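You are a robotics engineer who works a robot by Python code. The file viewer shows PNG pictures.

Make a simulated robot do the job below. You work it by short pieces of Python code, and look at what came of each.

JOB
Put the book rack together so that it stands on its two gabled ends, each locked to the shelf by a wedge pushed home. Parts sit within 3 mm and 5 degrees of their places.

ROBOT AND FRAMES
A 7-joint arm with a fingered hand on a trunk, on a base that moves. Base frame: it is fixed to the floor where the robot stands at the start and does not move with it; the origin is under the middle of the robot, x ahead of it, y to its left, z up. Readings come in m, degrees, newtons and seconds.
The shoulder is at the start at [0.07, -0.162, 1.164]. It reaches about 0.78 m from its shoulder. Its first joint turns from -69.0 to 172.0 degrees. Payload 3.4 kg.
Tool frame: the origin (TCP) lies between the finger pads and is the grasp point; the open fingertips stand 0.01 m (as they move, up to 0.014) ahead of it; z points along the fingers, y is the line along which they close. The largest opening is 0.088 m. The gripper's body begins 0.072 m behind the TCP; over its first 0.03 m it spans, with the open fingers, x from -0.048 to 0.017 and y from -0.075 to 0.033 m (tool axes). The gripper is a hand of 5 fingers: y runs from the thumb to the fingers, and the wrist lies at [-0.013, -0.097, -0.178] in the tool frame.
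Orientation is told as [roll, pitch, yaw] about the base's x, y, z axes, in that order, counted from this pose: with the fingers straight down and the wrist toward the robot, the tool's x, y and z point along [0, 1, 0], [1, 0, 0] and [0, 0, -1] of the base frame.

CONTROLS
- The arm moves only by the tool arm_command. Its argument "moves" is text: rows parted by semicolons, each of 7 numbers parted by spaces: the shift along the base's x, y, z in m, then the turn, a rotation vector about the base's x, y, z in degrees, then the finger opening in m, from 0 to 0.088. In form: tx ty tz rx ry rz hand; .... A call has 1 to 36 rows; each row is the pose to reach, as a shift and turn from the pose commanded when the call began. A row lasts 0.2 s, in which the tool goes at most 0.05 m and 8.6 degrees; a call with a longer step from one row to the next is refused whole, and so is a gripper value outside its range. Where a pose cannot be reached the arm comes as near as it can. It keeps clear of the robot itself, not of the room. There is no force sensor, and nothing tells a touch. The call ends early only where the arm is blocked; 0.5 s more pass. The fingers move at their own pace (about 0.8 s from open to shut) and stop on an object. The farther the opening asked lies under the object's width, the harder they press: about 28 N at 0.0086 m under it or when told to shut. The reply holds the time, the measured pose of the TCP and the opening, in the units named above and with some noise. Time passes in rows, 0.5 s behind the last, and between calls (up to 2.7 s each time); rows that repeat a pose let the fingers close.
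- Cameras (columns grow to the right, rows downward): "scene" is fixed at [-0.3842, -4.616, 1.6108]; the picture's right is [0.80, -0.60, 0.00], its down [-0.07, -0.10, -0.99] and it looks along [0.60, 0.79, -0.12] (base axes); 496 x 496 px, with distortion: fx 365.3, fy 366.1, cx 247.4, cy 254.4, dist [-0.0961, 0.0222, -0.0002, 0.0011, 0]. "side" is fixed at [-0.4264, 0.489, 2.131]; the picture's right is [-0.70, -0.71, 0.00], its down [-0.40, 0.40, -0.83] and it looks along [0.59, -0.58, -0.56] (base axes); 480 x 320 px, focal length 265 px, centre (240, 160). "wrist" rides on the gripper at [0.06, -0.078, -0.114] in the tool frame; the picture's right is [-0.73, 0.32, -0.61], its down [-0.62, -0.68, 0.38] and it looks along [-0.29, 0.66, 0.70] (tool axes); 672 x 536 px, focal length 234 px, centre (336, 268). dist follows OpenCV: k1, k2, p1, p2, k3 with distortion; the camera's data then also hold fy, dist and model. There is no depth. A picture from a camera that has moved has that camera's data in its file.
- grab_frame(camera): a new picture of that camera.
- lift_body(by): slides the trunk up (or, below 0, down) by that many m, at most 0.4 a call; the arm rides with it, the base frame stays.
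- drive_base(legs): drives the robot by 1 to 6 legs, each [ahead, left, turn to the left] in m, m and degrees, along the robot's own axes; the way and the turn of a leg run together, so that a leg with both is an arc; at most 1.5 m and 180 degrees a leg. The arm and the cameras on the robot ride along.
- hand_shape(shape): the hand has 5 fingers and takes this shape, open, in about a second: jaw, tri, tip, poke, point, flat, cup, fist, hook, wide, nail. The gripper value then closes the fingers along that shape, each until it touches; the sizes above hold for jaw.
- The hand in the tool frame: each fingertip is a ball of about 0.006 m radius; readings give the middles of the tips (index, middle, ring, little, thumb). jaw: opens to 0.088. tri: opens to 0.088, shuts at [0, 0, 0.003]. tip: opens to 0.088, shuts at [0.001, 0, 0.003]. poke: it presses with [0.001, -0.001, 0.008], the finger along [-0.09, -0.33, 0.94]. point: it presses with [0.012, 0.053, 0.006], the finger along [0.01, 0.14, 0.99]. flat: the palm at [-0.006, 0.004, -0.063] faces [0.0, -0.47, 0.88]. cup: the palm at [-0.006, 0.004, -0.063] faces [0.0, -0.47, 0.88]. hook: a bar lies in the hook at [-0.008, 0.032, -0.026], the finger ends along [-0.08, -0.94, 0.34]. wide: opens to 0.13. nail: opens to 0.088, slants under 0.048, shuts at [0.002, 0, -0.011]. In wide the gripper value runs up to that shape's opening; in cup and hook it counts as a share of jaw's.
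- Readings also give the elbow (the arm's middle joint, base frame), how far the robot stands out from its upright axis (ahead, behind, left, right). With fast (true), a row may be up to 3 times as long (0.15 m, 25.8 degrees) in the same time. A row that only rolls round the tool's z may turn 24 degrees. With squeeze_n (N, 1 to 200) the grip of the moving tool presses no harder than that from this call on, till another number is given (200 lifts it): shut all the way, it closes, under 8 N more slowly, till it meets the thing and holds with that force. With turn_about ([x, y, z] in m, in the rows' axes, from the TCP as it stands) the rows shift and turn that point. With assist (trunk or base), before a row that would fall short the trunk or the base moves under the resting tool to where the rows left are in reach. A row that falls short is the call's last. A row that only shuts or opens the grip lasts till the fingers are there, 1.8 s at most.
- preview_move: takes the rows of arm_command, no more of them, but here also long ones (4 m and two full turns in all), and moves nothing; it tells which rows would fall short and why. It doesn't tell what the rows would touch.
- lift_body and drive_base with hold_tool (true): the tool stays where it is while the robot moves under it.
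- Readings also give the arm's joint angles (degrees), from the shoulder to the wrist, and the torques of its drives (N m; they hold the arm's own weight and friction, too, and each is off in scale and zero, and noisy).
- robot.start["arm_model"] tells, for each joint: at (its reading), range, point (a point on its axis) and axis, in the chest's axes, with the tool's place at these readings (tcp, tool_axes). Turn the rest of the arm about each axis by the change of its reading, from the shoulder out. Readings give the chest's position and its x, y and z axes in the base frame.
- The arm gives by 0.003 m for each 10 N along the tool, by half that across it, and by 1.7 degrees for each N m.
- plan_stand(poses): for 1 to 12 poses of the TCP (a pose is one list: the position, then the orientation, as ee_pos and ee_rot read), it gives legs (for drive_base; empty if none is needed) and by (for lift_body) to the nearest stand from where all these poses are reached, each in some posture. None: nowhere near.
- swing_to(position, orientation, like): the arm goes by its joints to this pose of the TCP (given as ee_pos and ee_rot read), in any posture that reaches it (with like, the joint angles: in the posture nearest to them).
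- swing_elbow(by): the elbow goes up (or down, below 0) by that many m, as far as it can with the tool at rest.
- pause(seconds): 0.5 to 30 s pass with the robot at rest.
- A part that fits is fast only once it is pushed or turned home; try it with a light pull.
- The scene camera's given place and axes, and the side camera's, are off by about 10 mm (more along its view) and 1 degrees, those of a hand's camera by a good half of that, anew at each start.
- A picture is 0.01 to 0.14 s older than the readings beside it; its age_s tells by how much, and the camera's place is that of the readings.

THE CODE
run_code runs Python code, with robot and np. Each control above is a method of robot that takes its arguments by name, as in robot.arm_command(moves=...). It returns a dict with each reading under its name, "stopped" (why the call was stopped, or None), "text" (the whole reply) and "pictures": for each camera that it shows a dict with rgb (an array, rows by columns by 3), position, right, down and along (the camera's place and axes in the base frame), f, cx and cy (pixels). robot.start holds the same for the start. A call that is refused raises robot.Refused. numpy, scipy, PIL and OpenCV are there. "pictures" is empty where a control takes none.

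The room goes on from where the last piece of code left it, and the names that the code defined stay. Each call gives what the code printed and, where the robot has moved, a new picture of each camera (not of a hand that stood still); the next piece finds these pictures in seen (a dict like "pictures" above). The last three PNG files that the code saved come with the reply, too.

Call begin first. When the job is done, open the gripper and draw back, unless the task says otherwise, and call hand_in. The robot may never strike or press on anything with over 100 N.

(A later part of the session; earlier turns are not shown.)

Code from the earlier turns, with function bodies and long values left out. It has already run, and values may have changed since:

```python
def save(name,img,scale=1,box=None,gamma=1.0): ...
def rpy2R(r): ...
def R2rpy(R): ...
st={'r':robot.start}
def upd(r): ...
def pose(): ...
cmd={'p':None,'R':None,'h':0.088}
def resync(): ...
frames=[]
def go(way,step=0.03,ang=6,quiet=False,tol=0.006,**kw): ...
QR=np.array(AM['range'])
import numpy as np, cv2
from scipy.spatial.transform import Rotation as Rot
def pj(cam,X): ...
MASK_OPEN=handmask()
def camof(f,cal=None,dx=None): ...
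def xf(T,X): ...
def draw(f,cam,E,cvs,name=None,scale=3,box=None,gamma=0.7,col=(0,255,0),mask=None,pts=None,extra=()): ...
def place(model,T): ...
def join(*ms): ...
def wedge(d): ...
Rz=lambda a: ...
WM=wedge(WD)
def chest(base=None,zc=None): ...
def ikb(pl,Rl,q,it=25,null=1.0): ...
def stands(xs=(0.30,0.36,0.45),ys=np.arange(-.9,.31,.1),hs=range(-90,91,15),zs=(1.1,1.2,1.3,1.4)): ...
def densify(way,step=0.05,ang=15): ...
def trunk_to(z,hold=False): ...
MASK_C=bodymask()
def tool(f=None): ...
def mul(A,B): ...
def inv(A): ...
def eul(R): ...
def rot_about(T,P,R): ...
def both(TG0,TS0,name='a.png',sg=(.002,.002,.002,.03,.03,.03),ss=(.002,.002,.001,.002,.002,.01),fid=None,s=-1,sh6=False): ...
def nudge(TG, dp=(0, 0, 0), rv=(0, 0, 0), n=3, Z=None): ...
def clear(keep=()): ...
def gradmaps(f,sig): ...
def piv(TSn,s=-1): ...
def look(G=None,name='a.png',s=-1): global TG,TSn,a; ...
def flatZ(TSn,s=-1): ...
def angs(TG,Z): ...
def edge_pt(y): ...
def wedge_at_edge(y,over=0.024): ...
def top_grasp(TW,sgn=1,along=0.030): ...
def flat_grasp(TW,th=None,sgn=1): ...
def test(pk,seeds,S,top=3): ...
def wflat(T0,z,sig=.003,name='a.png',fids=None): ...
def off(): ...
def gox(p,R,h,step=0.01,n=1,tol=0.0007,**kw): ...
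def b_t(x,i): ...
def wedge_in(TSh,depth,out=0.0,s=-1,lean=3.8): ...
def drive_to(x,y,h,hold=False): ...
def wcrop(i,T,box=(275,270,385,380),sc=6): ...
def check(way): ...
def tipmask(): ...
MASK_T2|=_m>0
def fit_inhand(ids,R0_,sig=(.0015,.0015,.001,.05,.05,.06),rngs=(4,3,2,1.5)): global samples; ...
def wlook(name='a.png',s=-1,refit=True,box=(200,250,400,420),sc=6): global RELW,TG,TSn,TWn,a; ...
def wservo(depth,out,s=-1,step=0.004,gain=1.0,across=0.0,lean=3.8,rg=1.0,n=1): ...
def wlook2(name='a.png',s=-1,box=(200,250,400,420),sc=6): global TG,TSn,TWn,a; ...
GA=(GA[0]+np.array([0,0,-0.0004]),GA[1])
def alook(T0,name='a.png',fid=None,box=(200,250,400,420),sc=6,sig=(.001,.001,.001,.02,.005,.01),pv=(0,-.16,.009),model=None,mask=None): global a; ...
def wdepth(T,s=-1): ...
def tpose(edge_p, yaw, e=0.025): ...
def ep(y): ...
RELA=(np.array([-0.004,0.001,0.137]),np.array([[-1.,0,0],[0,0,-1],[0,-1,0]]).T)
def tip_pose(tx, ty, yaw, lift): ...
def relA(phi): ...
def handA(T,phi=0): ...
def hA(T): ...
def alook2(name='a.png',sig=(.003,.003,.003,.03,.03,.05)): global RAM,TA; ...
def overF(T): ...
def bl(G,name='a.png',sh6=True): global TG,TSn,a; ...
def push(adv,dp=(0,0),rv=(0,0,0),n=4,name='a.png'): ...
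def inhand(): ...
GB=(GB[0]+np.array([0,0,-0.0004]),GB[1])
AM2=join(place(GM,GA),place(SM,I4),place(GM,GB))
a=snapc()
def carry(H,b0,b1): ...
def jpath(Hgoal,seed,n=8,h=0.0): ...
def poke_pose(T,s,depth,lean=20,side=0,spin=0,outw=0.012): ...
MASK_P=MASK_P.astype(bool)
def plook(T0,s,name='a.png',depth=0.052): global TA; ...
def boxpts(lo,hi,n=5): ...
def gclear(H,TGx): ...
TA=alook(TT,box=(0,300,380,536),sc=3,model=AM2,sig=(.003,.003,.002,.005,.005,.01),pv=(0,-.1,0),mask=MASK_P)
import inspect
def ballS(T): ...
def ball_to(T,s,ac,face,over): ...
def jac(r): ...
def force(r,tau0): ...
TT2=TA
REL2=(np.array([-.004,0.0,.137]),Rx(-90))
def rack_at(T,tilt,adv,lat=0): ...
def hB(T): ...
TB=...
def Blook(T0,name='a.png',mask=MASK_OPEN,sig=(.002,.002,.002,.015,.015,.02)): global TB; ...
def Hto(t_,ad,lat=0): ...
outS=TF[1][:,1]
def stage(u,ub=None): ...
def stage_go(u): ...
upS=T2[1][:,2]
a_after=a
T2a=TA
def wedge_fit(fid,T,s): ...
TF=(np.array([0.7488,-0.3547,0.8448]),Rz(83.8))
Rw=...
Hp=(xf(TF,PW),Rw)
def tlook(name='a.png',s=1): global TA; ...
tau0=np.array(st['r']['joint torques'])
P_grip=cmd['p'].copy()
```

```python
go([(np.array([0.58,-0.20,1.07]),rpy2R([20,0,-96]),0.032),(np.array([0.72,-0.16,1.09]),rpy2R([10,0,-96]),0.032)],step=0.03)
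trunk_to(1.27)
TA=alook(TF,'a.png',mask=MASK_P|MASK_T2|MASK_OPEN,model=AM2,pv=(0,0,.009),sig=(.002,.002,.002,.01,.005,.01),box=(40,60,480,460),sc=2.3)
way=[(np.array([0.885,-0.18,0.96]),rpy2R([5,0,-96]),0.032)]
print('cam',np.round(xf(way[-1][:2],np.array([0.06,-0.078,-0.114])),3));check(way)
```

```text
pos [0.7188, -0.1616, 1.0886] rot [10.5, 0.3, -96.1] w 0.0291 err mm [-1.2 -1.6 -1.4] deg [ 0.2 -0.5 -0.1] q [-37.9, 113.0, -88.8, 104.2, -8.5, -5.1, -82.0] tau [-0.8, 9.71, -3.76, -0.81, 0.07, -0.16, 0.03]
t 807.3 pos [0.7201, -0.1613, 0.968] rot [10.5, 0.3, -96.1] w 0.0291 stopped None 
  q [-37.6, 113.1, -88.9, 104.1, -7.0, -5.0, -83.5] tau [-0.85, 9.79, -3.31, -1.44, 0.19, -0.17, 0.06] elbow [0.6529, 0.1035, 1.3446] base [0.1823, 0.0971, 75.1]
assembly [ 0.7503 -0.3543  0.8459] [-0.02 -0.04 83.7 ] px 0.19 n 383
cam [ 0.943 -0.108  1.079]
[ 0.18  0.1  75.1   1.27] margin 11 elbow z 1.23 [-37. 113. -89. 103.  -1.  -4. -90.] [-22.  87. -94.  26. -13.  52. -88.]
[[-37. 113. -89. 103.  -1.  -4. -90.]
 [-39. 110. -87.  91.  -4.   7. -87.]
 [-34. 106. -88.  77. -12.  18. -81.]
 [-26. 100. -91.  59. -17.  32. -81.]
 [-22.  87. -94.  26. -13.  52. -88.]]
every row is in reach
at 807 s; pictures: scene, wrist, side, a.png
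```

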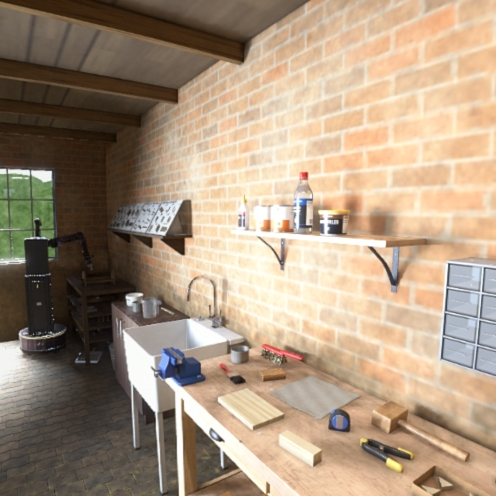

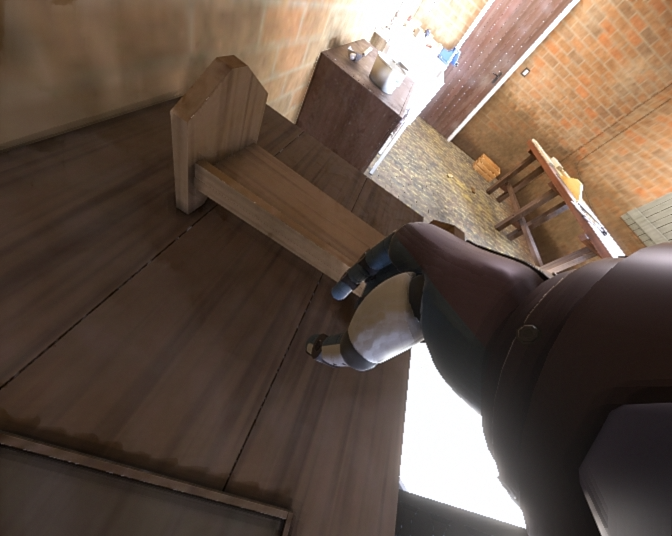

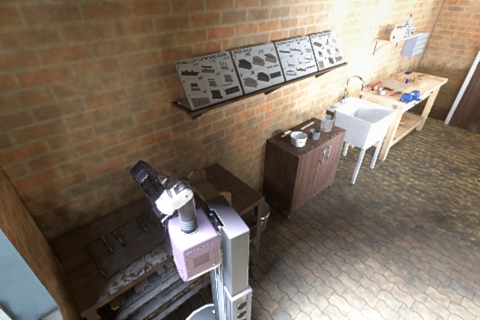

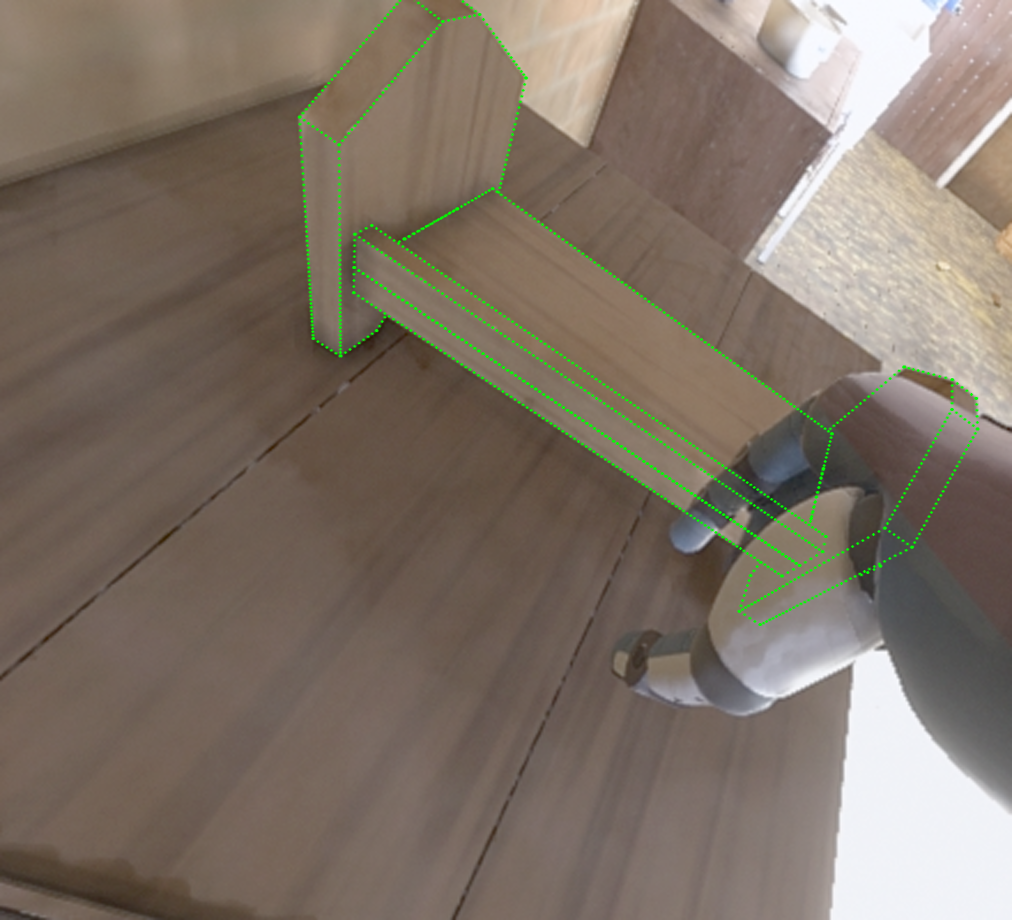

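```python
drive_to(0.21,0.06,75.1)
way=[(np.array([0.905,-0.215,0.945]),rpy2R([5,0,-96]),0.032)]
print('cam',np.round(xf(way[-1][:2],np.array([0.06,-0.078,-0.114])),3),'wrist',np.round(xf(way[-1][:2],np.array([-0.013,-0.097,-0.178])),3));check(way)
```

```text
t 808.9 pos [0.7461, -0.1976, 0.966] rot [10.5, 0.3, -96.1] w 0.0291 stopped None 
  q [-37.7, 112.9, -88.8, 104.1, -7.0, -5.0, -83.5] tau [-0.78, 10.42, -3.44, -1.23, 0.14, -0.08, 0.05] elbow [0.6866, 0.067, 1.3438] base [0.2069, 0.0645, 74.9]
cam [ 0.963 -0.143  1.064] wrist [ 0.887 -0.116  1.121]
[ 0.21  0.06 74.9   1.27] margin 11 elbow z 1.22 [-37. 112. -89. 102.  -1.  -4. -90.] [-22.  85. -91.  26. -16.  51. -86.]
[[-37. 112. -89. 102.  -1.  -4. -90.]
 [-40. 109. -85.  90.  -4.   7. -86.]
 [-36. 105. -86.  76. -14.  18. -79.]
 [-27.  98. -90.  58. -19.  31. -79.]
 [-22.  85. -91.  26. -16.  51. -86.]]
every row is in reach
at 809 s; pictures: scene, wrist, side
```

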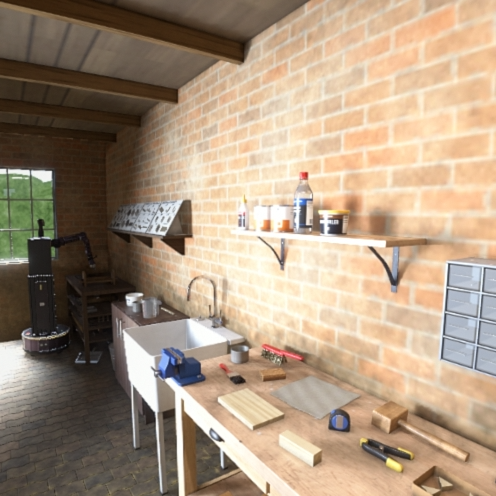

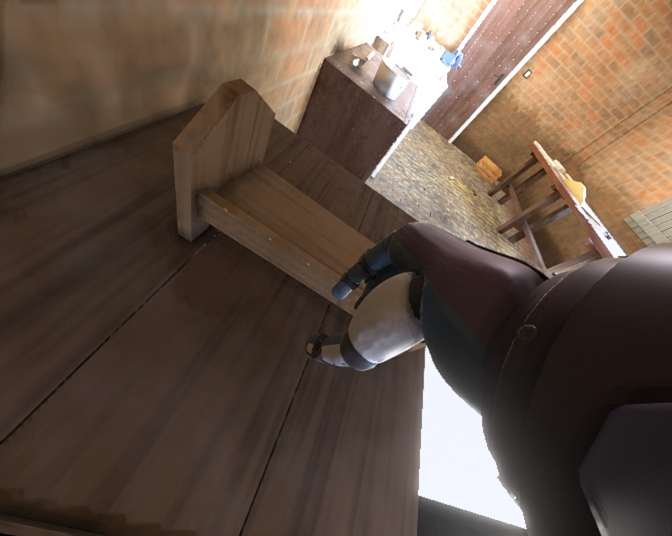

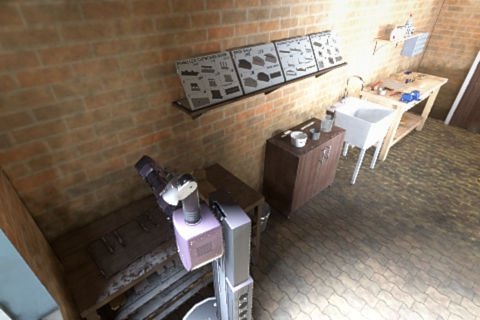

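```python
go(way,step=0.02)
TA=alook(TF,None,mask=MASK_P|MASK_T2|MASK_OPEN,model=AM2,pv=(0,-.16,.009),sig=(.002,.002,.002,.01,.005,.01))
m=join(place(AM2,TA),place(WM,wedge_in(TA,0.050,s=-1)))
u_=pj(xf(TA,np.array([[0,-.178,.018]])),camof(frames[a])) if False else None
draw(frames[a],camof(frames[a]),m[0],m[1],'a.png',box=(230,90,420,290),scale=5,gamma=0.45)
save('b.png',frames[a]['rgb'],scale=5,box=(230,90,420,290),gamma=0.45)
TGa,TSa,_=both(mul(TA,GA),TA,None,sg=(.001,.001,.001,.02,.01,.01),ss=(.001,.001,.001,.02,.004,.01),fid=a,s=-1,sh6=True)
```

```text
pos [0.9063, -0.216, 0.9458] rot [5.0, -0.1, -95.9] w 0.0291 err mm [ 1.3 -1.   0.8] deg [-0.1  0.   0.1] q [-38.2, 88.9, -74.7, 34.2, -18.4, 46.4, -83.9] tau [-2.01, 12.45, -1.78, -3.96, -0.31, -0.02, 0.03]
assembly [ 0.7497 -0.3539  0.8453] [-0.02 -0.06 83.97] px 0.18 n 188
fit px 0.12/0.10 n 129/41 | mortise off: across -0.03 up 0.51 gap 1.76 mm | tilt(top inward+) 0.10 yaw 0.13 roll 0.05 | shelf [ 0.7478 -0.3533  0.8451] [ 0.14  0.11 83.71] sd [0.69 0.54 0.18] [2.62 0.45 2.46]
at 812 s; pictures: scene, wrist, side, a.png, b.png
```

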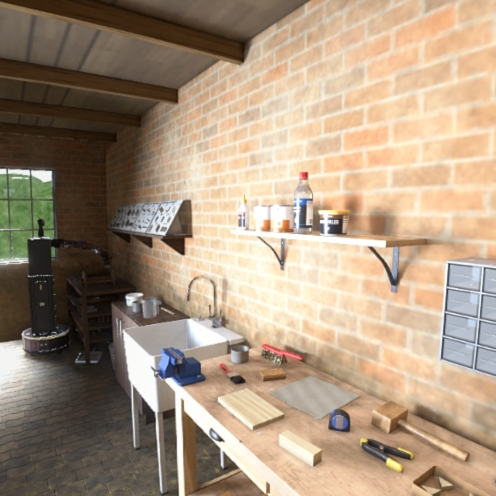

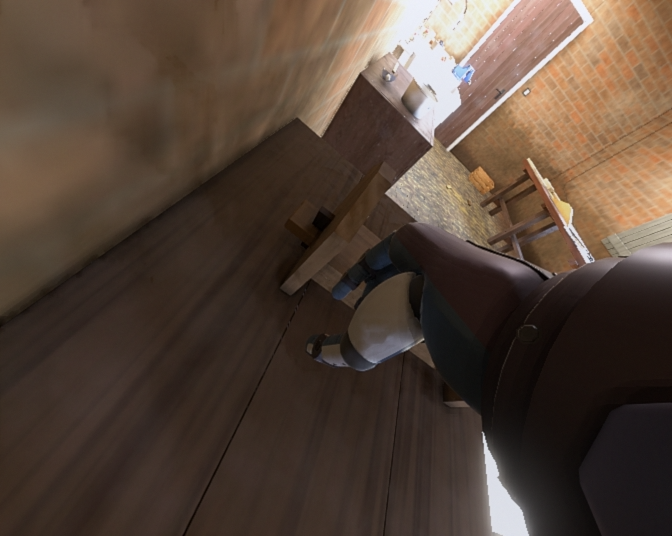

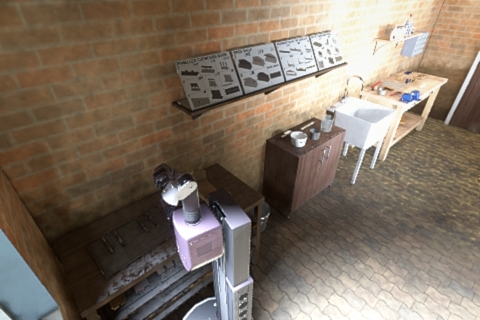

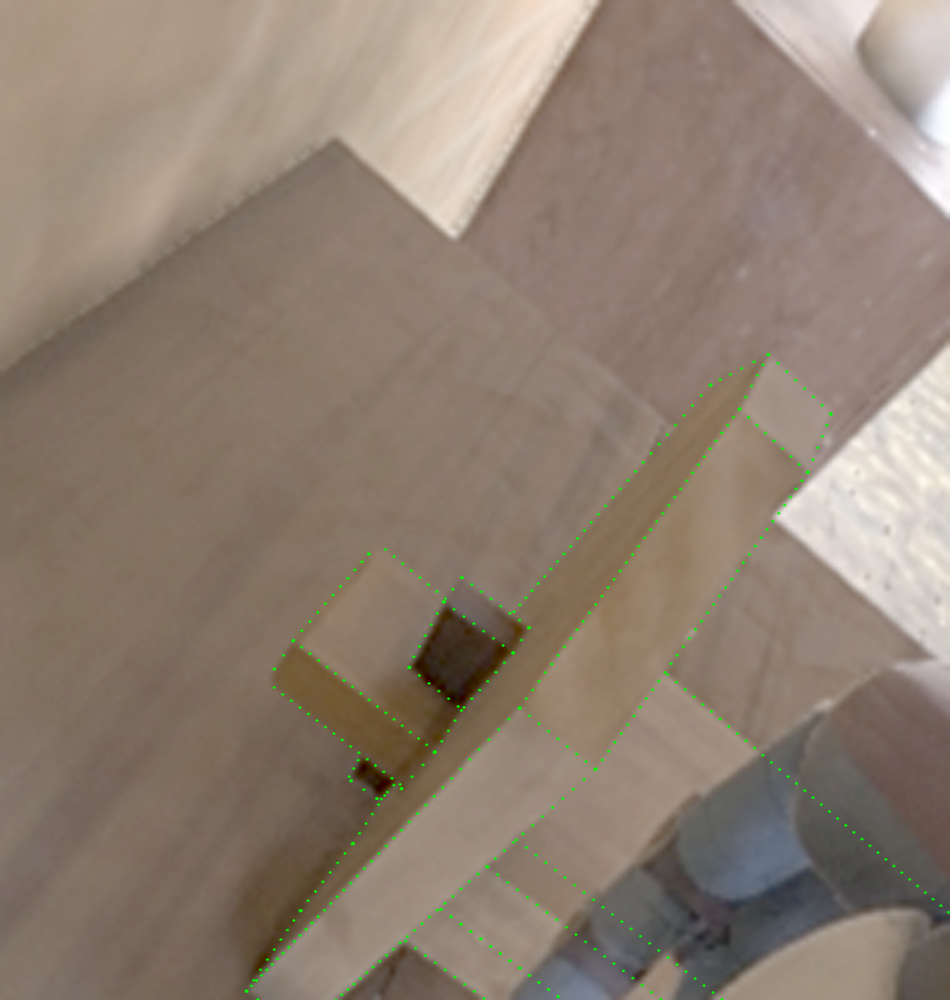

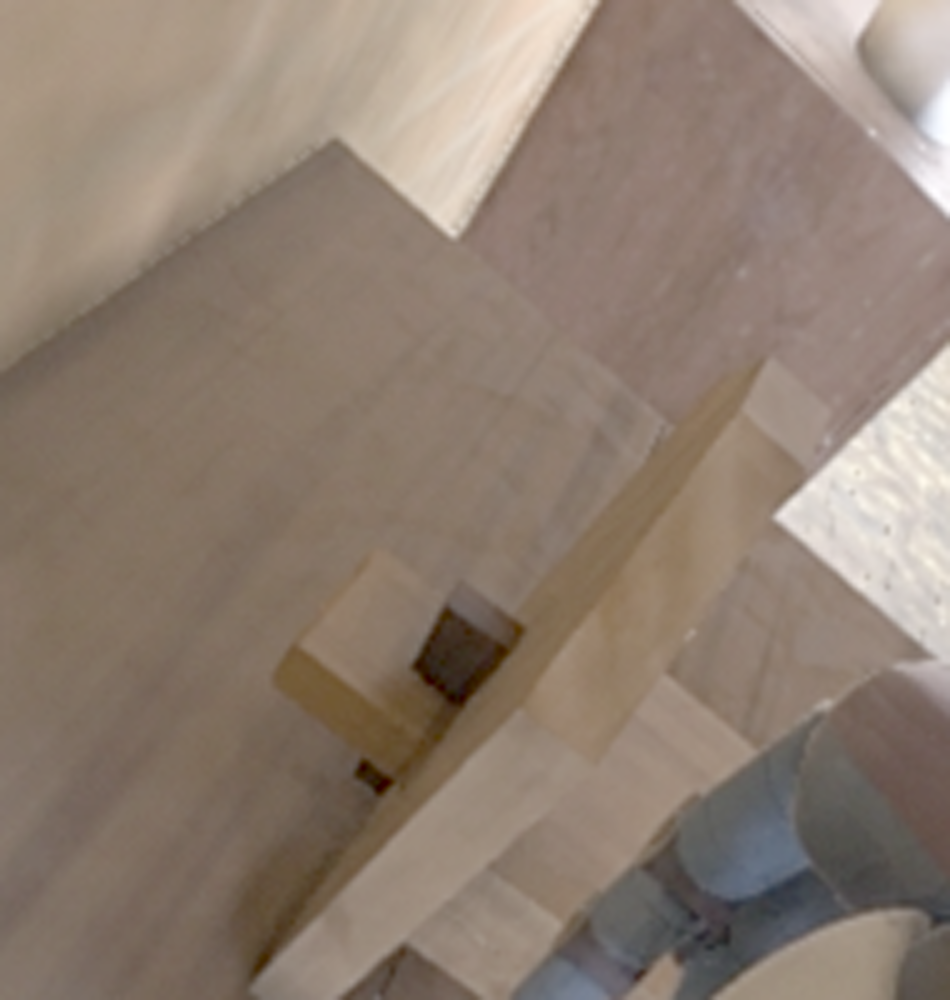

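```python
a_side=a;T_side=TA
for fid in (a_side-1,):
    T_=alook(TF,None,fid=fid,mask=MASK_P|MASK_T2|MASK_OPEN,model=AM2,pv=(0,0,.009),sig=(.002,.002,.002,.01,.005,.01))
    both(mul(T_,GA),T_,None,sg=(.001,.001,.001,.02,.01,.01),ss=(.001,.001,.001,.02,.004,.01),fid=fid,s=-1,sh6=True)
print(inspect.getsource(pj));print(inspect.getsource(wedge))
from PIL import Image
def side_rect(fid,T,s,sgn):
    # rectify onto the wedge's side face: columns = outward from gable face (-5..30 mm), rows = up (40..-5 mm over tenon)
    o,u=np.meshgrid(np.arange(-5,30,0.1),np.arange(40,-5,-0.1))
    P=xf(T,np.stack([np.full(o.size,sgn*0.006),s*(.1678+o.ravel()/1000),.0178+u.ravel()/1000],1))
    uv=pj(camof(frames[fid]),P);uv=uv[0] if isinstance(uv,tuple) else uv
    im=cv2.remap(frames[fid]['rgb'],uv[:,0].reshape(o.shape).astype(np.float32),uv[:,1].reshape(o.shape).astype(np.float32),cv2.INTER_CUBIC).astype(float)
    im=(np.clip(im/np.percentile(im,98),0,1)**0.7*255).astype(np.uint8)
    for h in (0,25): im[400-h*10,::6]=(0,255,0)
    im[::6,50]=(0,255,0)
    return im
```

```text
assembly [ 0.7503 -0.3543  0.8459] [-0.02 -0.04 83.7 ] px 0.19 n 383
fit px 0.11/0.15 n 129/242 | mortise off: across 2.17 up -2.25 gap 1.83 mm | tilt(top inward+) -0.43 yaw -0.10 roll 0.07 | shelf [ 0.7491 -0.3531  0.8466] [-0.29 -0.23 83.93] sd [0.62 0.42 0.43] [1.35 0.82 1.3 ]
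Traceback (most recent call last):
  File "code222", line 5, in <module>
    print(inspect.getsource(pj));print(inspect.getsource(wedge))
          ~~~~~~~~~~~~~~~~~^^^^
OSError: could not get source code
at 812 s; pictures: none, as the robot has not moved
```

```python
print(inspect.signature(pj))
from PIL import Image
def side_rect(fid,T,s):
    cam=camof(frames[fid]);cp=xf(tool(fid),np.array([0.06,-0.078,-0.114]));sgn=np.sign(xf(inv(T),cp)[0])
    o,u=np.meshgrid(np.arange(-5,50,0.125),np.arange(40,-20,-0.125))
    P=xf(T,np.stack([np.full(o.size,sgn*0.006),s*(.1678+o.ravel()/1000),.0178+u.ravel()/1000],1))
    try: uv=pj(cam,P)
    except Exception: uv=pj(P,cam)
    uv=uv[0] if isinstance(uv,tuple) else uv
    im=cv2.remap(frames[fid]['rgb'],uv[:,0].reshape(o.shape).astype(np.float32),uv[:,1].reshape(o.shape).astype(np.float32),cv2.INTER_CUBIC).astype(float)
    im=(np.clip(im/np.percentile(im,98),0,1)**0.8*255).astype(np.uint8)
    for h in (0,25): im[320-h*8,::6]=(0,255,0)
    im[::6,40]=(0,255,0)
    return im
T220=alook(TT2,None,fid=220,mask=MASK_P,model=AM2,pv=(0,-.16,.009),sig=(.0015,.0015,.0015,.01,.005,.01))
Tq=alook(TF,None,fid=a_side-2,mask=MASK_P|MASK_T2|MASK_OPEN,model=AM2,pv=(0,.16,.009),sig=(.0015,.0015,.0015,.01,.005,.01))
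im=np.vstack([np.hstack([side_rect(220,T220,-1),side_rect(a_after,T2a,1)]),np.hstack([side_rect(a_side,T_side,-1),side_rect(a_side-2,Tq,1)])])
Image.fromarray(im).save('a.png')
```

```text
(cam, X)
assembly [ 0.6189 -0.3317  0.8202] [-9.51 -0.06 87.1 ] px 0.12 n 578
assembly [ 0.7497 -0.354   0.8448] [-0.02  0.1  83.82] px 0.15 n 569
at 812 s; pictures: a.png
```

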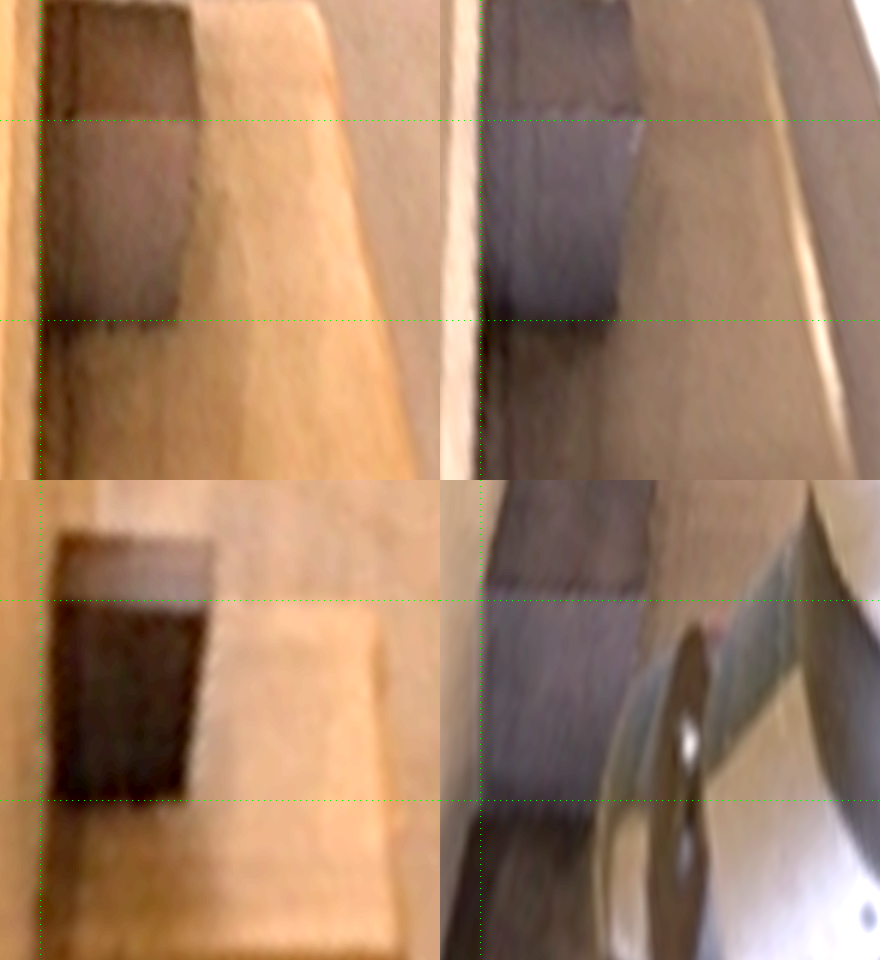

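```python
TF=(np.array([0.7498,-0.354,0.8452]),Rz(83.8))
CAMP=np.array([0.06,-0.078,-0.114]);Wp=xf(TF,np.array([0,-.178,.03]))
g=np.array([[x,y,z] for x in (-.048,-.014,.02) for y in (-.06,-.012,.035) for z in (-.109,-.07,-.035)]+[[x,y,.009] for x in (-.01,.01) for y in (-.03,0,.03)])
sph=[(g,0.0),(CAMP[None],0.03),(np.array([[-.013,-.097,-.178],[-.013,-.07,-.135]]),0.055)]
def boxd(P,c,h): return np.linalg.norm(np.maximum(np.abs(P-c)-h,0),axis=-1)
def clr(p,R):
    d=9
    for P,rad in sph:
        Pw=p+P@R.T;L=xf(inv(TF),Pw)
        dd=np.minimum.reduce([boxd(L,[0,-.159,.042],[.075,.009,.0875]),boxd(L,[0,.159,.042],[.075,.009,.0875]),boxd(L,[0,0,.02],[.065,.212,.025]),Pw[:,2]-.82,1.07-Pw[:,0]])
        d=min(d,dd.min()-rad)
    return d
rng=np.random.default_rng(1);C=[];mk=MASK_P|MASK_T2|MASK_OPEN
rt,dn,al=np.array([-0.73,0.32,-0.61]),np.array([-0.62,-0.68,0.38]),np.array([-0.29,0.66,0.70])
for n in range(40000):
    cp=xf(TF,np.array([rng.uniform(.07,.17),-.1678-rng.uniform(.015,.06),rng.uniform(.04,.16)]))
    R=rpy2R([rng.uniform(-40,50),rng.uniform(-50,50),rng.uniform(-170,-40)]);v=R.T@(Wp-cp)
    if v@al<=0: continue
    u=np.array([336+234*(v@rt)/(v@al),268+234*(v@dn)/(v@al)])
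    if not(110<u[0]<500 and 90<u[1]<440) or mk[int(u[1])-45:int(u[1])+45,int(u[0])-45:int(u[0])+45].any(): continue
    p=cp-R@CAMP
    if clr(p,R)>0.04: C.append((p,R,np.linalg.norm(v),u))
print(len(C))
c,Rc=chest();q,err,pts=ikb(np.array([Rc.T@(x[0]-c) for x in C]),np.array([Rc.T@x[1] for x in C]),np.tile(st['r']['joint angles'],(len(C),1)).astype(float),30)
mg=np.minimum(q-QR[:,0],QR[:,1]-q);mg[:,3]=q[:,3]-12;ok=[i for i in np.argsort([x[2] for x in C]) if err[i]<.002 and mg[i].min()>8]
for i in ok[:6]: print(i,'d %.3f'%C[i][2],np.round(C[i][0],3),np.round(R2rpy(C[i][1])),np.round(C[i][3]),'clr %.3f'%clr(*C[i][:2]),np.round(q[i]))
print('now',np.linalg.norm(xf(pose(),CAMP)-Wp),clr(*pose()))
```

```text
10
now 0.3000843537203756 0.04492471385762907
at 812 s; pictures: none, as the robot has not moved
```

```python
C=[]
for n in range(150000):
    cp=xf(TF,np.array([rng.uniform(.08,.21),-.1678-rng.uniform(.012,.05),rng.uniform(.05,.2)]))
    R=rpy2R([rng.uniform(-30,60),rng.uniform(-60,50),rng.uniform(-170,-20)]);v=R.T@(Wp-cp)
    if v@al<=0 or np.linalg.norm(v)>0.24: continue
    u=np.array([336+234*(v@rt)/(v@al),268+234*(v@dn)/(v@al)])
    if not(70<u[0]<560 and 60<u[1]<470) or mk[int(u[1])-35:int(u[1])+35,int(u[0])-35:int(u[0])+35].any(): continue
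    p=cp-R@CAMP
    if clr(p,R)>0.035: C.append((p,R,np.linalg.norm(v),u))
print(len(C))
for cz in (1.27,1.15):
    c,Rc=chest();c=c.copy();c[2]=cz
    q,err,pts=ikb(np.array([Rc.T@(x[0]-c) for x in C]),np.array([Rc.T@x[1] for x in C]),np.tile(st['r']['joint angles'],(len(C),1)).astype(float),30)
    mg=np.minimum(q-QR[:,0],QR[:,1]-q);mg[:,3]=q[:,3]-12;ok=[i for i in np.argsort([x[2] for x in C]) if err[i]<.002 and mg[i].min()>8]
    for i in ok[:6]: print(cz,i,'d %.3f'%C[i][2],np.round(C[i][0],3),np.round(R2rpy(C[i][1])),np.round(C[i][3]),'clr %.3f'%clr(*C[i][:2]),np.round(q[i]))
```

```text
1681
1.15 77 d 0.215 [ 0.981 -0.223  0.895] [  34.   45. -138.] [299.  93.] clr 0.040 [ -37.   85. -110.   21.   57.   49.  -54.]
1.15 714 d 0.220 [ 0.919 -0.218  0.881] [  19.   22. -138.] [250. 127.] clr 0.039 [ -34.   87. -110.   22.   35.   65.  -60.]
1.15 478 d 0.223 [ 0.979 -0.217  0.896] [  37.   42. -128.] [324.  91.] clr 0.039 [ -30.   91. -110.   34.   55.   41.  -70.]
1.15 1449 d 0.224 [ 0.972 -0.22   0.884] [  37.   36. -131.] [309. 108.] clr 0.036 [ -27.   90. -105.   30.   34.   41.  -55.]
1.15 1120 d 0.224 [ 0.979 -0.219  0.895] [  34.   41. -136.] [303.  99.] clr 0.044 [ -35.   86. -109.   21.   49.   49.  -52.]
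1.15 998 d 0.229 [ 0.877 -0.199  0.877] [   4.   13. -126.] [250.  73.] clr 0.041 [ -26.   91. -109.   29.   22.   70.  -80.]
at 812 s; pictures: none, as the robot has not moved
```

```python
def pivoted(T,s,lift,ang):
    # hold end s, pivot on the other gable; lift in deg, ang about z
    P_=xf(T,np.array([0,-s*.1678,-.0454]));Tn=rot_about(T,P_,Rot.from_rotvec(T[1][:,0]*np.radians(s*lift)).as_matrix())
    return rot_about(Tn,xf(T,np.array([0,-s*.1588,-.0454])),Rz(ang))
def hG(T,s,RL=RELA): return mul(mul(T,GB if s>0 else GA),inv(RL))
def corners(T): return np.round(xf(T,np.array([[x,y,0] for y in (-.168,.168) for x in (-.075,.075)]+[[0,-.212,0],[0,.212,0]]))[:,:2],3).tolist()
TM=pivoted(TF,1,0,-38);TZ=pivoted(TM,-1,0,-45);print(corners(TM));print(corners(TZ),TZ[0],eul(TZ[1]))
def swing_way(T,s,ang,RL=RELA):
    Hs_=[hG(pivoted(T,s,l,a_),s,RL) for l,a_ in [(0,0),(1.2,0),(1.2,ang/3),(1.2,2*ang/3),(1.2,ang),(0,ang)]]
    return [(Hs_[0][0]+[0,0,.10],Hs_[0][1])]+Hs_+[(Hs_[-1][0]+[0,0,.10],Hs_[-1][1])]
S=stands(xs=(0.32,0.36,0.42),ys=np.arange(-.4,.31,.1),hs=range(-45,106,15),zs=(1.2,1.3,1.4))
S=S[np.hypot(S[:,0]-.414,S[:,1]+.502)>0.33]
def pinch_pose(T,s):
    c_,s_=np.cos(np.radians(30)),np.sin(np.radians(30))
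    return (xf(T,np.array([0,s*(0.1678+0.0125),0.0178+0.017])),T[1]@np.stack([[0,-s*c_,s_],[-s*1.,0,0],[0,-s*s_,-c_]],1))
Hp1=pinch_pose(TZ,-1);o1=-TZ[1][:,1]
for nm,way in (('B in',swing_way(TF,1,-38)),('B out',swing_way(TF,1,-38,REL2)),('A in',swing_way(TM,-1,-45)),('pinch',[(Hp1[0]+upS*.15+o1*.05,Hp1[1]),(Hp1[0]+upS*.02+o1*.014,Hp1[1]),Hp1])):
    print(nm,np.round(way[1][0],3),np.round(R2rpy(way[1][1])))
    test(densify(way,0.07,20),[st['r']['joint angles'],[-1,105,-91,92,-19,48,-11],[20,70,-60,90,20,-10,70]],S,2)
```

```text
[[0.862, -0.431], [0.967, -0.324], [0.621, -0.197], [0.726, -0.09], [0.946, -0.408], [0.642, -0.113]]
[[0.61, -0.478], [0.76, -0.475], [0.605, -0.142], [0.755, -0.139], [0.685, -0.52], [0.679, -0.097]] [ 0.6822 -0.3085  0.8452] [0.  0.  0.8]
B in [ 0.593 -0.341  0.937] [  0.   0. 174.]
[ 0.19 -0.2  75.    1.4 ] margin 34 elbow z 1.36 [-15. 106. -95. 100.  13.  44. -29.] [  3. 105. -79.  92.   9.  45.  28.]
[ 0.19 -0.2  60.    1.4 ] margin 31 elbow z 1.31 [-17. 109. -67. 105. -21.  42.   6.] [ 15.  93. -59.  93. -38.  48.  69.]
[ 0.19 -0.2  75.    1.4 ] margin 34 elbow z 1.36 [  -5.  106. -101.  100.    8.   43.  -25.] [  5. 105. -80.  92.   8.  45.  28.]
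[ 0.19 -0.2  60.    1.4 ] margin 32 elbow z 1.31 [ -4. 108. -75. 105. -29.  45.  12.] [ 21.  93. -65.  93. -38.  49.  69.]
[ 0.19 -0.2  75.    1.4 ] margin 34 elbow z 1.36 [ -8. 106. -99. 100.  10.  44. -26.] [  5. 105. -80.  92.   9.  45.  28.]
[ 0.19 -0.2  60.    1.4 ] margin 32 elbow z 1.32 [  9. 107. -84. 105. -36.  47.  18.] [ 27.  92. -71.  93. -39.  49.  69.]
B out [ 0.592 -0.333  0.937] [-0.  0. -6.]
[ 0.22  0.3  15.    1.2 ] margin 27 elbow z 1.26 [ -12.  119.  -83.   59. -129.  -54.  -94.] [  24.  118.  -47.  110. -113.   50.  -98.]
[ 0.18  0.3  15.    1.2 ] margin 27 elbow z 1.24 [ -22.  117.  -73.   51. -131.  -54.  -87.] [   5.  118.  -33.  102. -108.   45.  -98.]
[ 0.22  0.3  15.    1.2 ] margin 24 elbow z 1.25 [  4. 118. -82.  59.  30.  48.  96.] [ 13. 123. -45. 110.  69. -42.  87.]
[ 0.18  0.3  15.    1.2 ] margin 24 elbow z 1.23 [ -2. 114. -70.  51.  22.  48. 104.] [  1. 121. -33. 102.  74. -42.  83.]
[ 0.22  0.3  15.    1.3 ] margin 24 elbow z 1.26 [ 34. 105. -95.  55.  11.  38.  99.] [ 41. 104. -70. 108.  48. -51.  90.]
[ 0.11  0.2  30.    1.2 ] margin 22 elbow z 1.27 [ 32. 125. -89.  73.  -2.  31. 122.] [  6. 124. -42. 104.  73. -46.  95.]
A in [ 0.91  -0.368  0.937] [  0.   0. -44.]
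[ 0.19 -0.2  75.    1.3 ] margin 28 elbow z 1.31 [ -17.  113.  -86.   72.  -37.   12. -112.] [ -22.  119. -103.  109. -109.    1.   -0.]
[ 0.2 -0.1 60.   1.3] margin 26 elbow z 1.29 [ -16.  111.  -69.   67.  -62.   17. -103.] [-18. 121. -96. 102. -89.   8. -32.]
[ 0.19 -0.2  75.    1.3 ] margin 28 elbow z 1.31 [  5. 113. -93.  72. -69.  19. -90.] [ -22.  119. -103.  109. -109.    1.   -1.]
[ 0.2 -0.1 60.   1.3] margin 26 elbow z 1.29 [  3. 109. -75.  67. -80.  25. -96.] [-16. 121. -97. 102. -90.   9. -32.]
[ 0.2 -0.  30.   1.3] margin 18 elbow z 1.20 [ 54.  73. -56.  52.  51. -61.  60.] [ 12. 112. -62.  93.  73. -57. 125.]
[ 0.19 -0.2  45.    1.2 ] margin 10 elbow z 1.27 [-26. 120. -12.  77.  88. -55.  93.] [  4. 137. -55. 119.  92. -61. 142.]
pinch [ 0.685 -0.503  0.9  ] [30.  0.  1.]
[ 0.08 -0.4  30.    1.2 ] margin 39 elbow z 1.12 [  13.  105.  -33.  104.  -83.   22. -131.] [   7.   77.  -29.   98. -125.   27. -113.]
[ 0.19 -0.2  30.    1.4 ] margin 38 elbow z 1.26 [  -0.   97.  -78.   78. -118.  -40. -105.] [   7.   68.  -81.   53. -122.  -37. -107.]
[ 0.14 -0.3  30.    1.4 ] margin 48 elbow z 1.26 [ 14.  94. -72.  90.  65.  16.  68.] [ 15.  65. -75.  63.  63.  18.  61.]
[ 0.08 -0.4  45.    1.4 ] margin 43 elbow z 1.26 [ 15.  95. -78.  88.  94.  18.  51.] [ 15.  66. -76.  58.  84.  19.  54.]
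[ 0.14 -0.3   0.    1.3 ] margin 51 elbow z 1.17 [ 71.  66. -89.  93.  91. -28.  31.] [ 53.  51. -89.  77.  80. -13.  33.]
[ 0.08 -0.4  15.    1.3 ] margin 51 elbow z 1.16 [ 65.  70. -82.  93.  74. -29.  53.] [ 49.  52. -81.  75.  54. -15.  65.]
at 812 s; pictures: none, as the robot has not moved
```

```python
go([(np.array([0.80,-0.17,1.0]),rpy2R([8,0,-96]),0.032),(np.array([0.72,-0.14,1.02]),rpy2R([8,0,-110]),0.032)],step=0.03)
trunk_to(1.40)
r=upd(robot.hand_shape(shape='jaw'));resync();cmd['h']=0.055
H0=hG(TF,1);b1=np.array(st['r']['robot x, y, heading']);b0=np.array([0.19,-0.2,75.])
Hg=carry((H0[0]+[0,0,.17],H0[1]),b0,b1);print(Hg[0],R2rpy(Hg[1]))
way=[(Hg[0],Hg[1],0.055)];check(way)
```

```text
pos [0.7208, -0.1404, 1.021] rot [7.9, -0.3, -109.9] w 0.0291 err mm [ 0.8 -0.4  1. ] deg [-0.2  0.2  0.1] q [-41.6, 128.1, -84.9, 113.7, -2.6, 10.8, -75.6] tau [2.08, 9.11, -3.89, -0.93, -0.11, 0.09, -0.01]
t 816.3 pos [0.7205, -0.1405, 1.1523] rot [7.8, -0.3, -109.8] w 0.0291 stopped None 
  q [-42.1, 128.2, -84.8, 113.5, -0.5, 11.0, -77.6] tau [2.11, 9.16, -3.97, -0.73, -0.06, 0.04, 0.01] elbow [0.665, 0.1312, 1.5229] base [0.2069, 0.0645, 74.9]
[ 0.6092 -0.0771  1.1068] [  0.    0.  173.7]
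[ 0.21  0.06 74.9   1.4 ] margin 20 elbow z 1.52 [-37. 127. -86. 112. -20.  13. -60.] [  -8.  118. -101.  108.    8.   48.  -27.]
[[ -37.  127.  -86.  112.  -20.   13.  -60.]
 [ -32.  126.  -86.  110.  -20.   23.  -51.]
 [ -27.  125.  -87.  109.  -18.   31.  -43.]
 [ -21.  123.  -89.  107.  -14.   38.  -36.]
 [ -17.  121.  -92.  107.   -8.   43.  -32.]
 [ -12.  120.  -96.  107.   -1.   46.  -29.]
 [  -8.  118. -101.  108.    8.   48.  -27.]]
every row is in reach
at 817 s; pictures: scene, wrist, side
```

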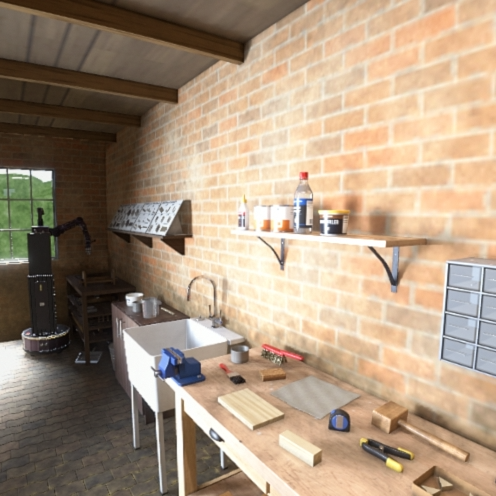

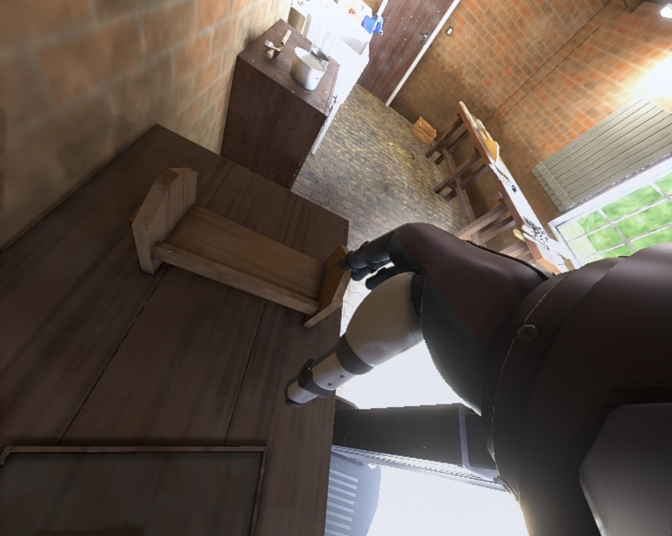

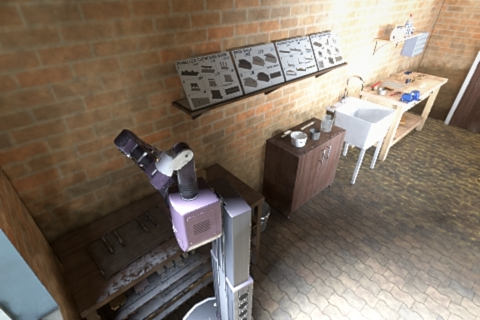

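```python
go(way,step=0.04,ang=7)
drive_to(0.185,-0.2,75)
way=[(H0[0]+[0,0,.075],H0[1],0.055)]
check(way+[(w[0],w[1],0) for w in swing_way(TF,1,-38)[1:]])
go(way,step=0.03)
def Glook(T0,s,name='a.png',mask=MASK_OPEN,sig=(.002,.002,.002,.015,.015,.02),box=(20,150,440,536)):
    global TB
    TB=alook(T0,name,model=AM2,mask=mask,pv=(0,s*.16,.09),sig=sig,box=box,sc=2.3)
    G=mul(inv(tool(a)),mul(TB,GB if s>0 else GA));print('   gable in tool',np.round((xf(G,np.array([0,.137,0])))*1000,1),eul(G[1]),'w',st['r']['width'])
    f_=xf(TB,np.array([[-.075,-.159,-.0454],[.075,-.159,-.0454],[-.075,.159,-.0454],[.075,.159,-.0454]]));print('   feet A',np.round(f_[:2],4).tolist(),'B',np.round(f_[2:],4).tolist())
Glook(TF,1)
```

```text
pos [0.6101, -0.0771, 1.1082] rot [0.2, 0.0, 173.7] w 0.0555 err mm [0.9 0.  1.4] deg [-0.2  0.  -0. ] q [-37.6, 117.8, -87.4, 109.6, 30.3, 51.8, -47.6] tau [-0.06, 9.17, -2.97, -0.67, -0.29, 0.36, 0.01]
t 822.7 pos [0.5866, -0.3451, 1.107] rot [0.0, 0.0, 173.4] w 0.0555 stopped None 
  q [-37.6, 117.7, -87.4, 109.4, 30.2, 52.0, -47.6] tau [0.67, 9.41, -2.94, -0.12, -0.2, 0.24, 0.03] elbow [0.6588, -0.183, 1.4959] base [0.1891, -0.2012, 74.6]
[ 0.19 -0.2  74.6   1.4 ] margin 29 elbow z 1.36 [-16. 118. -98. 108.  14.  48. -34.] [  4. 105. -78.  92.   8.  44.  29.]
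[[-16. 118. -98. 108.  14.  48. -34.]
 [-13. 102. -93.  97.  11.  43. -26.]
 [-12.  88. -91.  83.   8.  42. -21.]
 [ -9.  90. -89.  83.   7.  45. -13.]
 [ -4.  90. -85.  83.   8.  46.   3.]
 [  0.  89. -80.  78.   8.  46.  18.]
 [  3.  86. -78.  74.   5.  44.  28.]
 [  4. 105. -78.  92.   8.  44.  29.]]
every row is in reach
pos [0.5924, -0.339, 1.0126] rot [0.1, 0.0, 173.5] w 0.0555 err mm [-0.1  1.9  0.8] deg [-0.1  0.  -0.3] q [-39.9, 102.9, -73.1, 97.7, 22.8, 43.8, -34.8] tau [0.1, 9.22, -2.21, -0.04, -0.13, 0.33, 0.03]
assembly [ 0.7475 -0.3548  0.8454] [ 0.19 -0.2  83.84] px 0.09 n 337
   gable in tool [-0.4  2.5 74.9] [-89.81   0.28 179.72] w 0.0555
   feet A [[0.8974, -0.4462, 0.7992], [0.9135, -0.2971, 0.7998]] B [[0.5812, -0.4121, 0.8003], [0.5973, -0.263, 0.8008]]
at 824 s; pictures: scene, wrist, side, a.png
```

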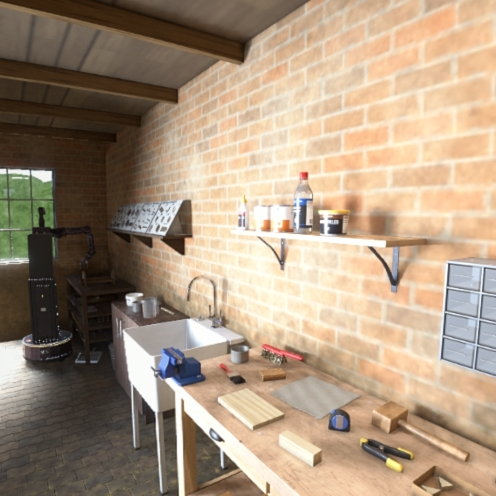

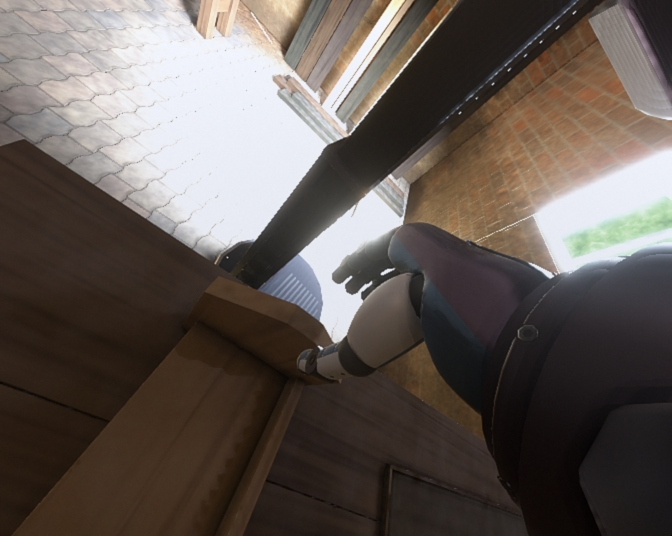

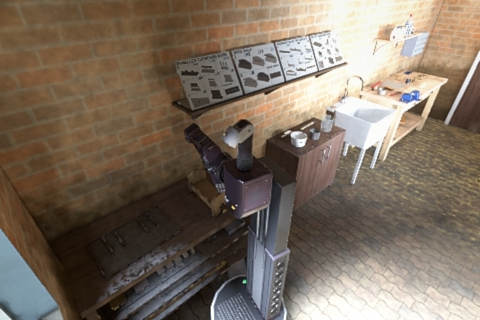

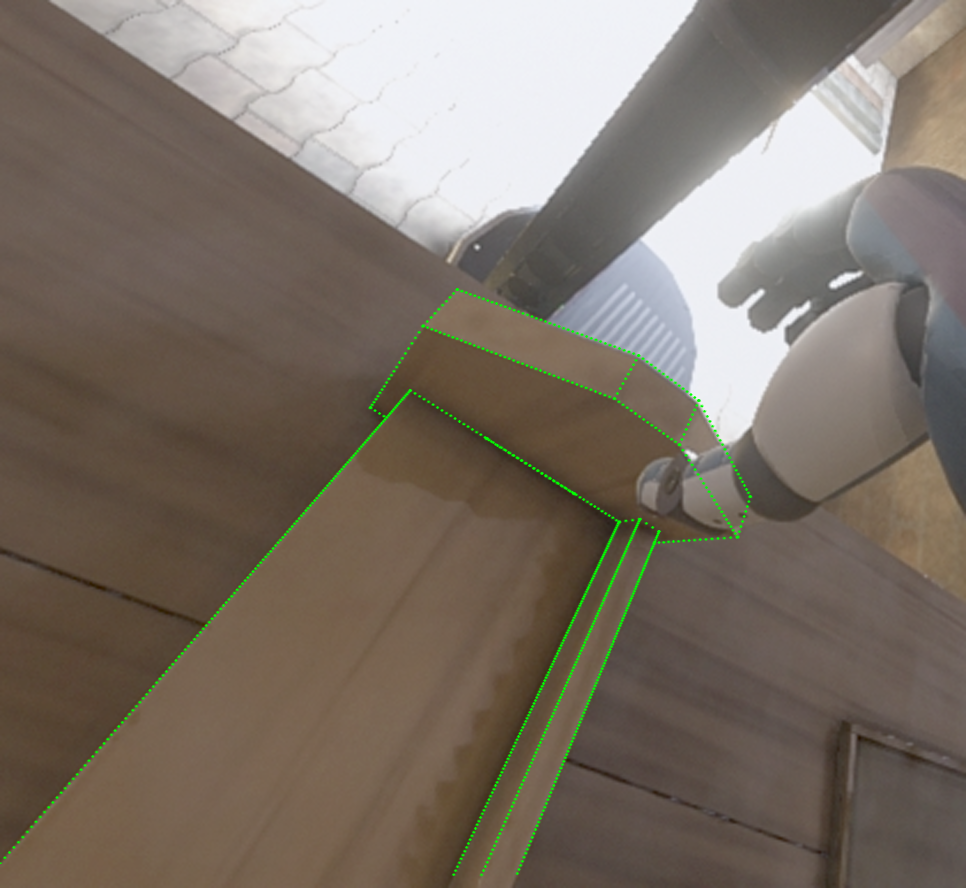

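```python
Tl=(np.r_[TB[0][:2],0.8452],Rz(eul(TB[1])[2]));H0=hG(Tl,1)
go([(H0[0]+[0,0,.04],H0[1],0.05),(H0[0],H0[1],0.05)],step=0.012)
Glook(Tl,1,None)
G=mul(inv(tool(a)),mul(TB,GB));ey=xf(G,np.array([0,.137,0]))[1]
if abs(ey)<0.004:
    go([(cmd['p']+cmd['R'][:,1]*(ey+0.0003),cmd['R'],0.03,2)],quiet=True)
    go([(cmd['p'],cmd['R'],0.0,4)],squeeze_n=200)
    Glook(TB,1,mask=MASK_C|MASK_OPEN)
```

```text
pos [0.591, -0.3404, 0.9361] rot [0.2, -0.1, 174.1] w 0.051 err mm [ 0.8  1.4 -0.7] deg [-0.2  0.1  0.3] q [-38.5, 88.5, -63.9, 84.3, 5.9, 41.0, -19.7] tau [-0.93, 9.78, -1.11, -0.59, -0.12, 0.49, 0.09]
assembly [ 0.7476 -0.3549  0.8448] [ 0.21 -0.   83.91] px 0.13 n 322
   gable in tool [-2.7  1.6 -0.7] [ -89.86    0.16 -179.87] w 0.051
   feet A [[0.8976, -0.4463, 0.7988], [0.9135, -0.2971, 0.7988]] B [[0.5814, -0.4125, 0.7999], [0.5973, -0.2634, 0.8]]
pos [0.5893, -0.3416, 0.9355] rot [0.1, 0.0, 174.3] w 0.0097 err mm [ 0.9  0.  -1.3] deg [-0.1  0.   0.5] q [-38.5, 88.5, -63.9, 84.7, 5.7, 40.5, -19.9] tau [-1.05, 10.37, -1.22, -0.46, 0.07, 0.28, 0.25]
assembly [ 0.7474 -0.3556  0.8446] [ 0.18 -0.03 83.88] px 0.11 n 314
   gable in tool [-3.  -0.5 -0.9] [ -89.88    0.11 -179.48] w 0.0097
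   feet A [[0.8973, -0.447, 0.7987], [0.9133, -0.2979, 0.7988]] B [[0.5812, -0.4131, 0.7997], [0.5971, -0.264, 0.7998]]
at 829 s; pictures: scene, wrist, side, a.png
```

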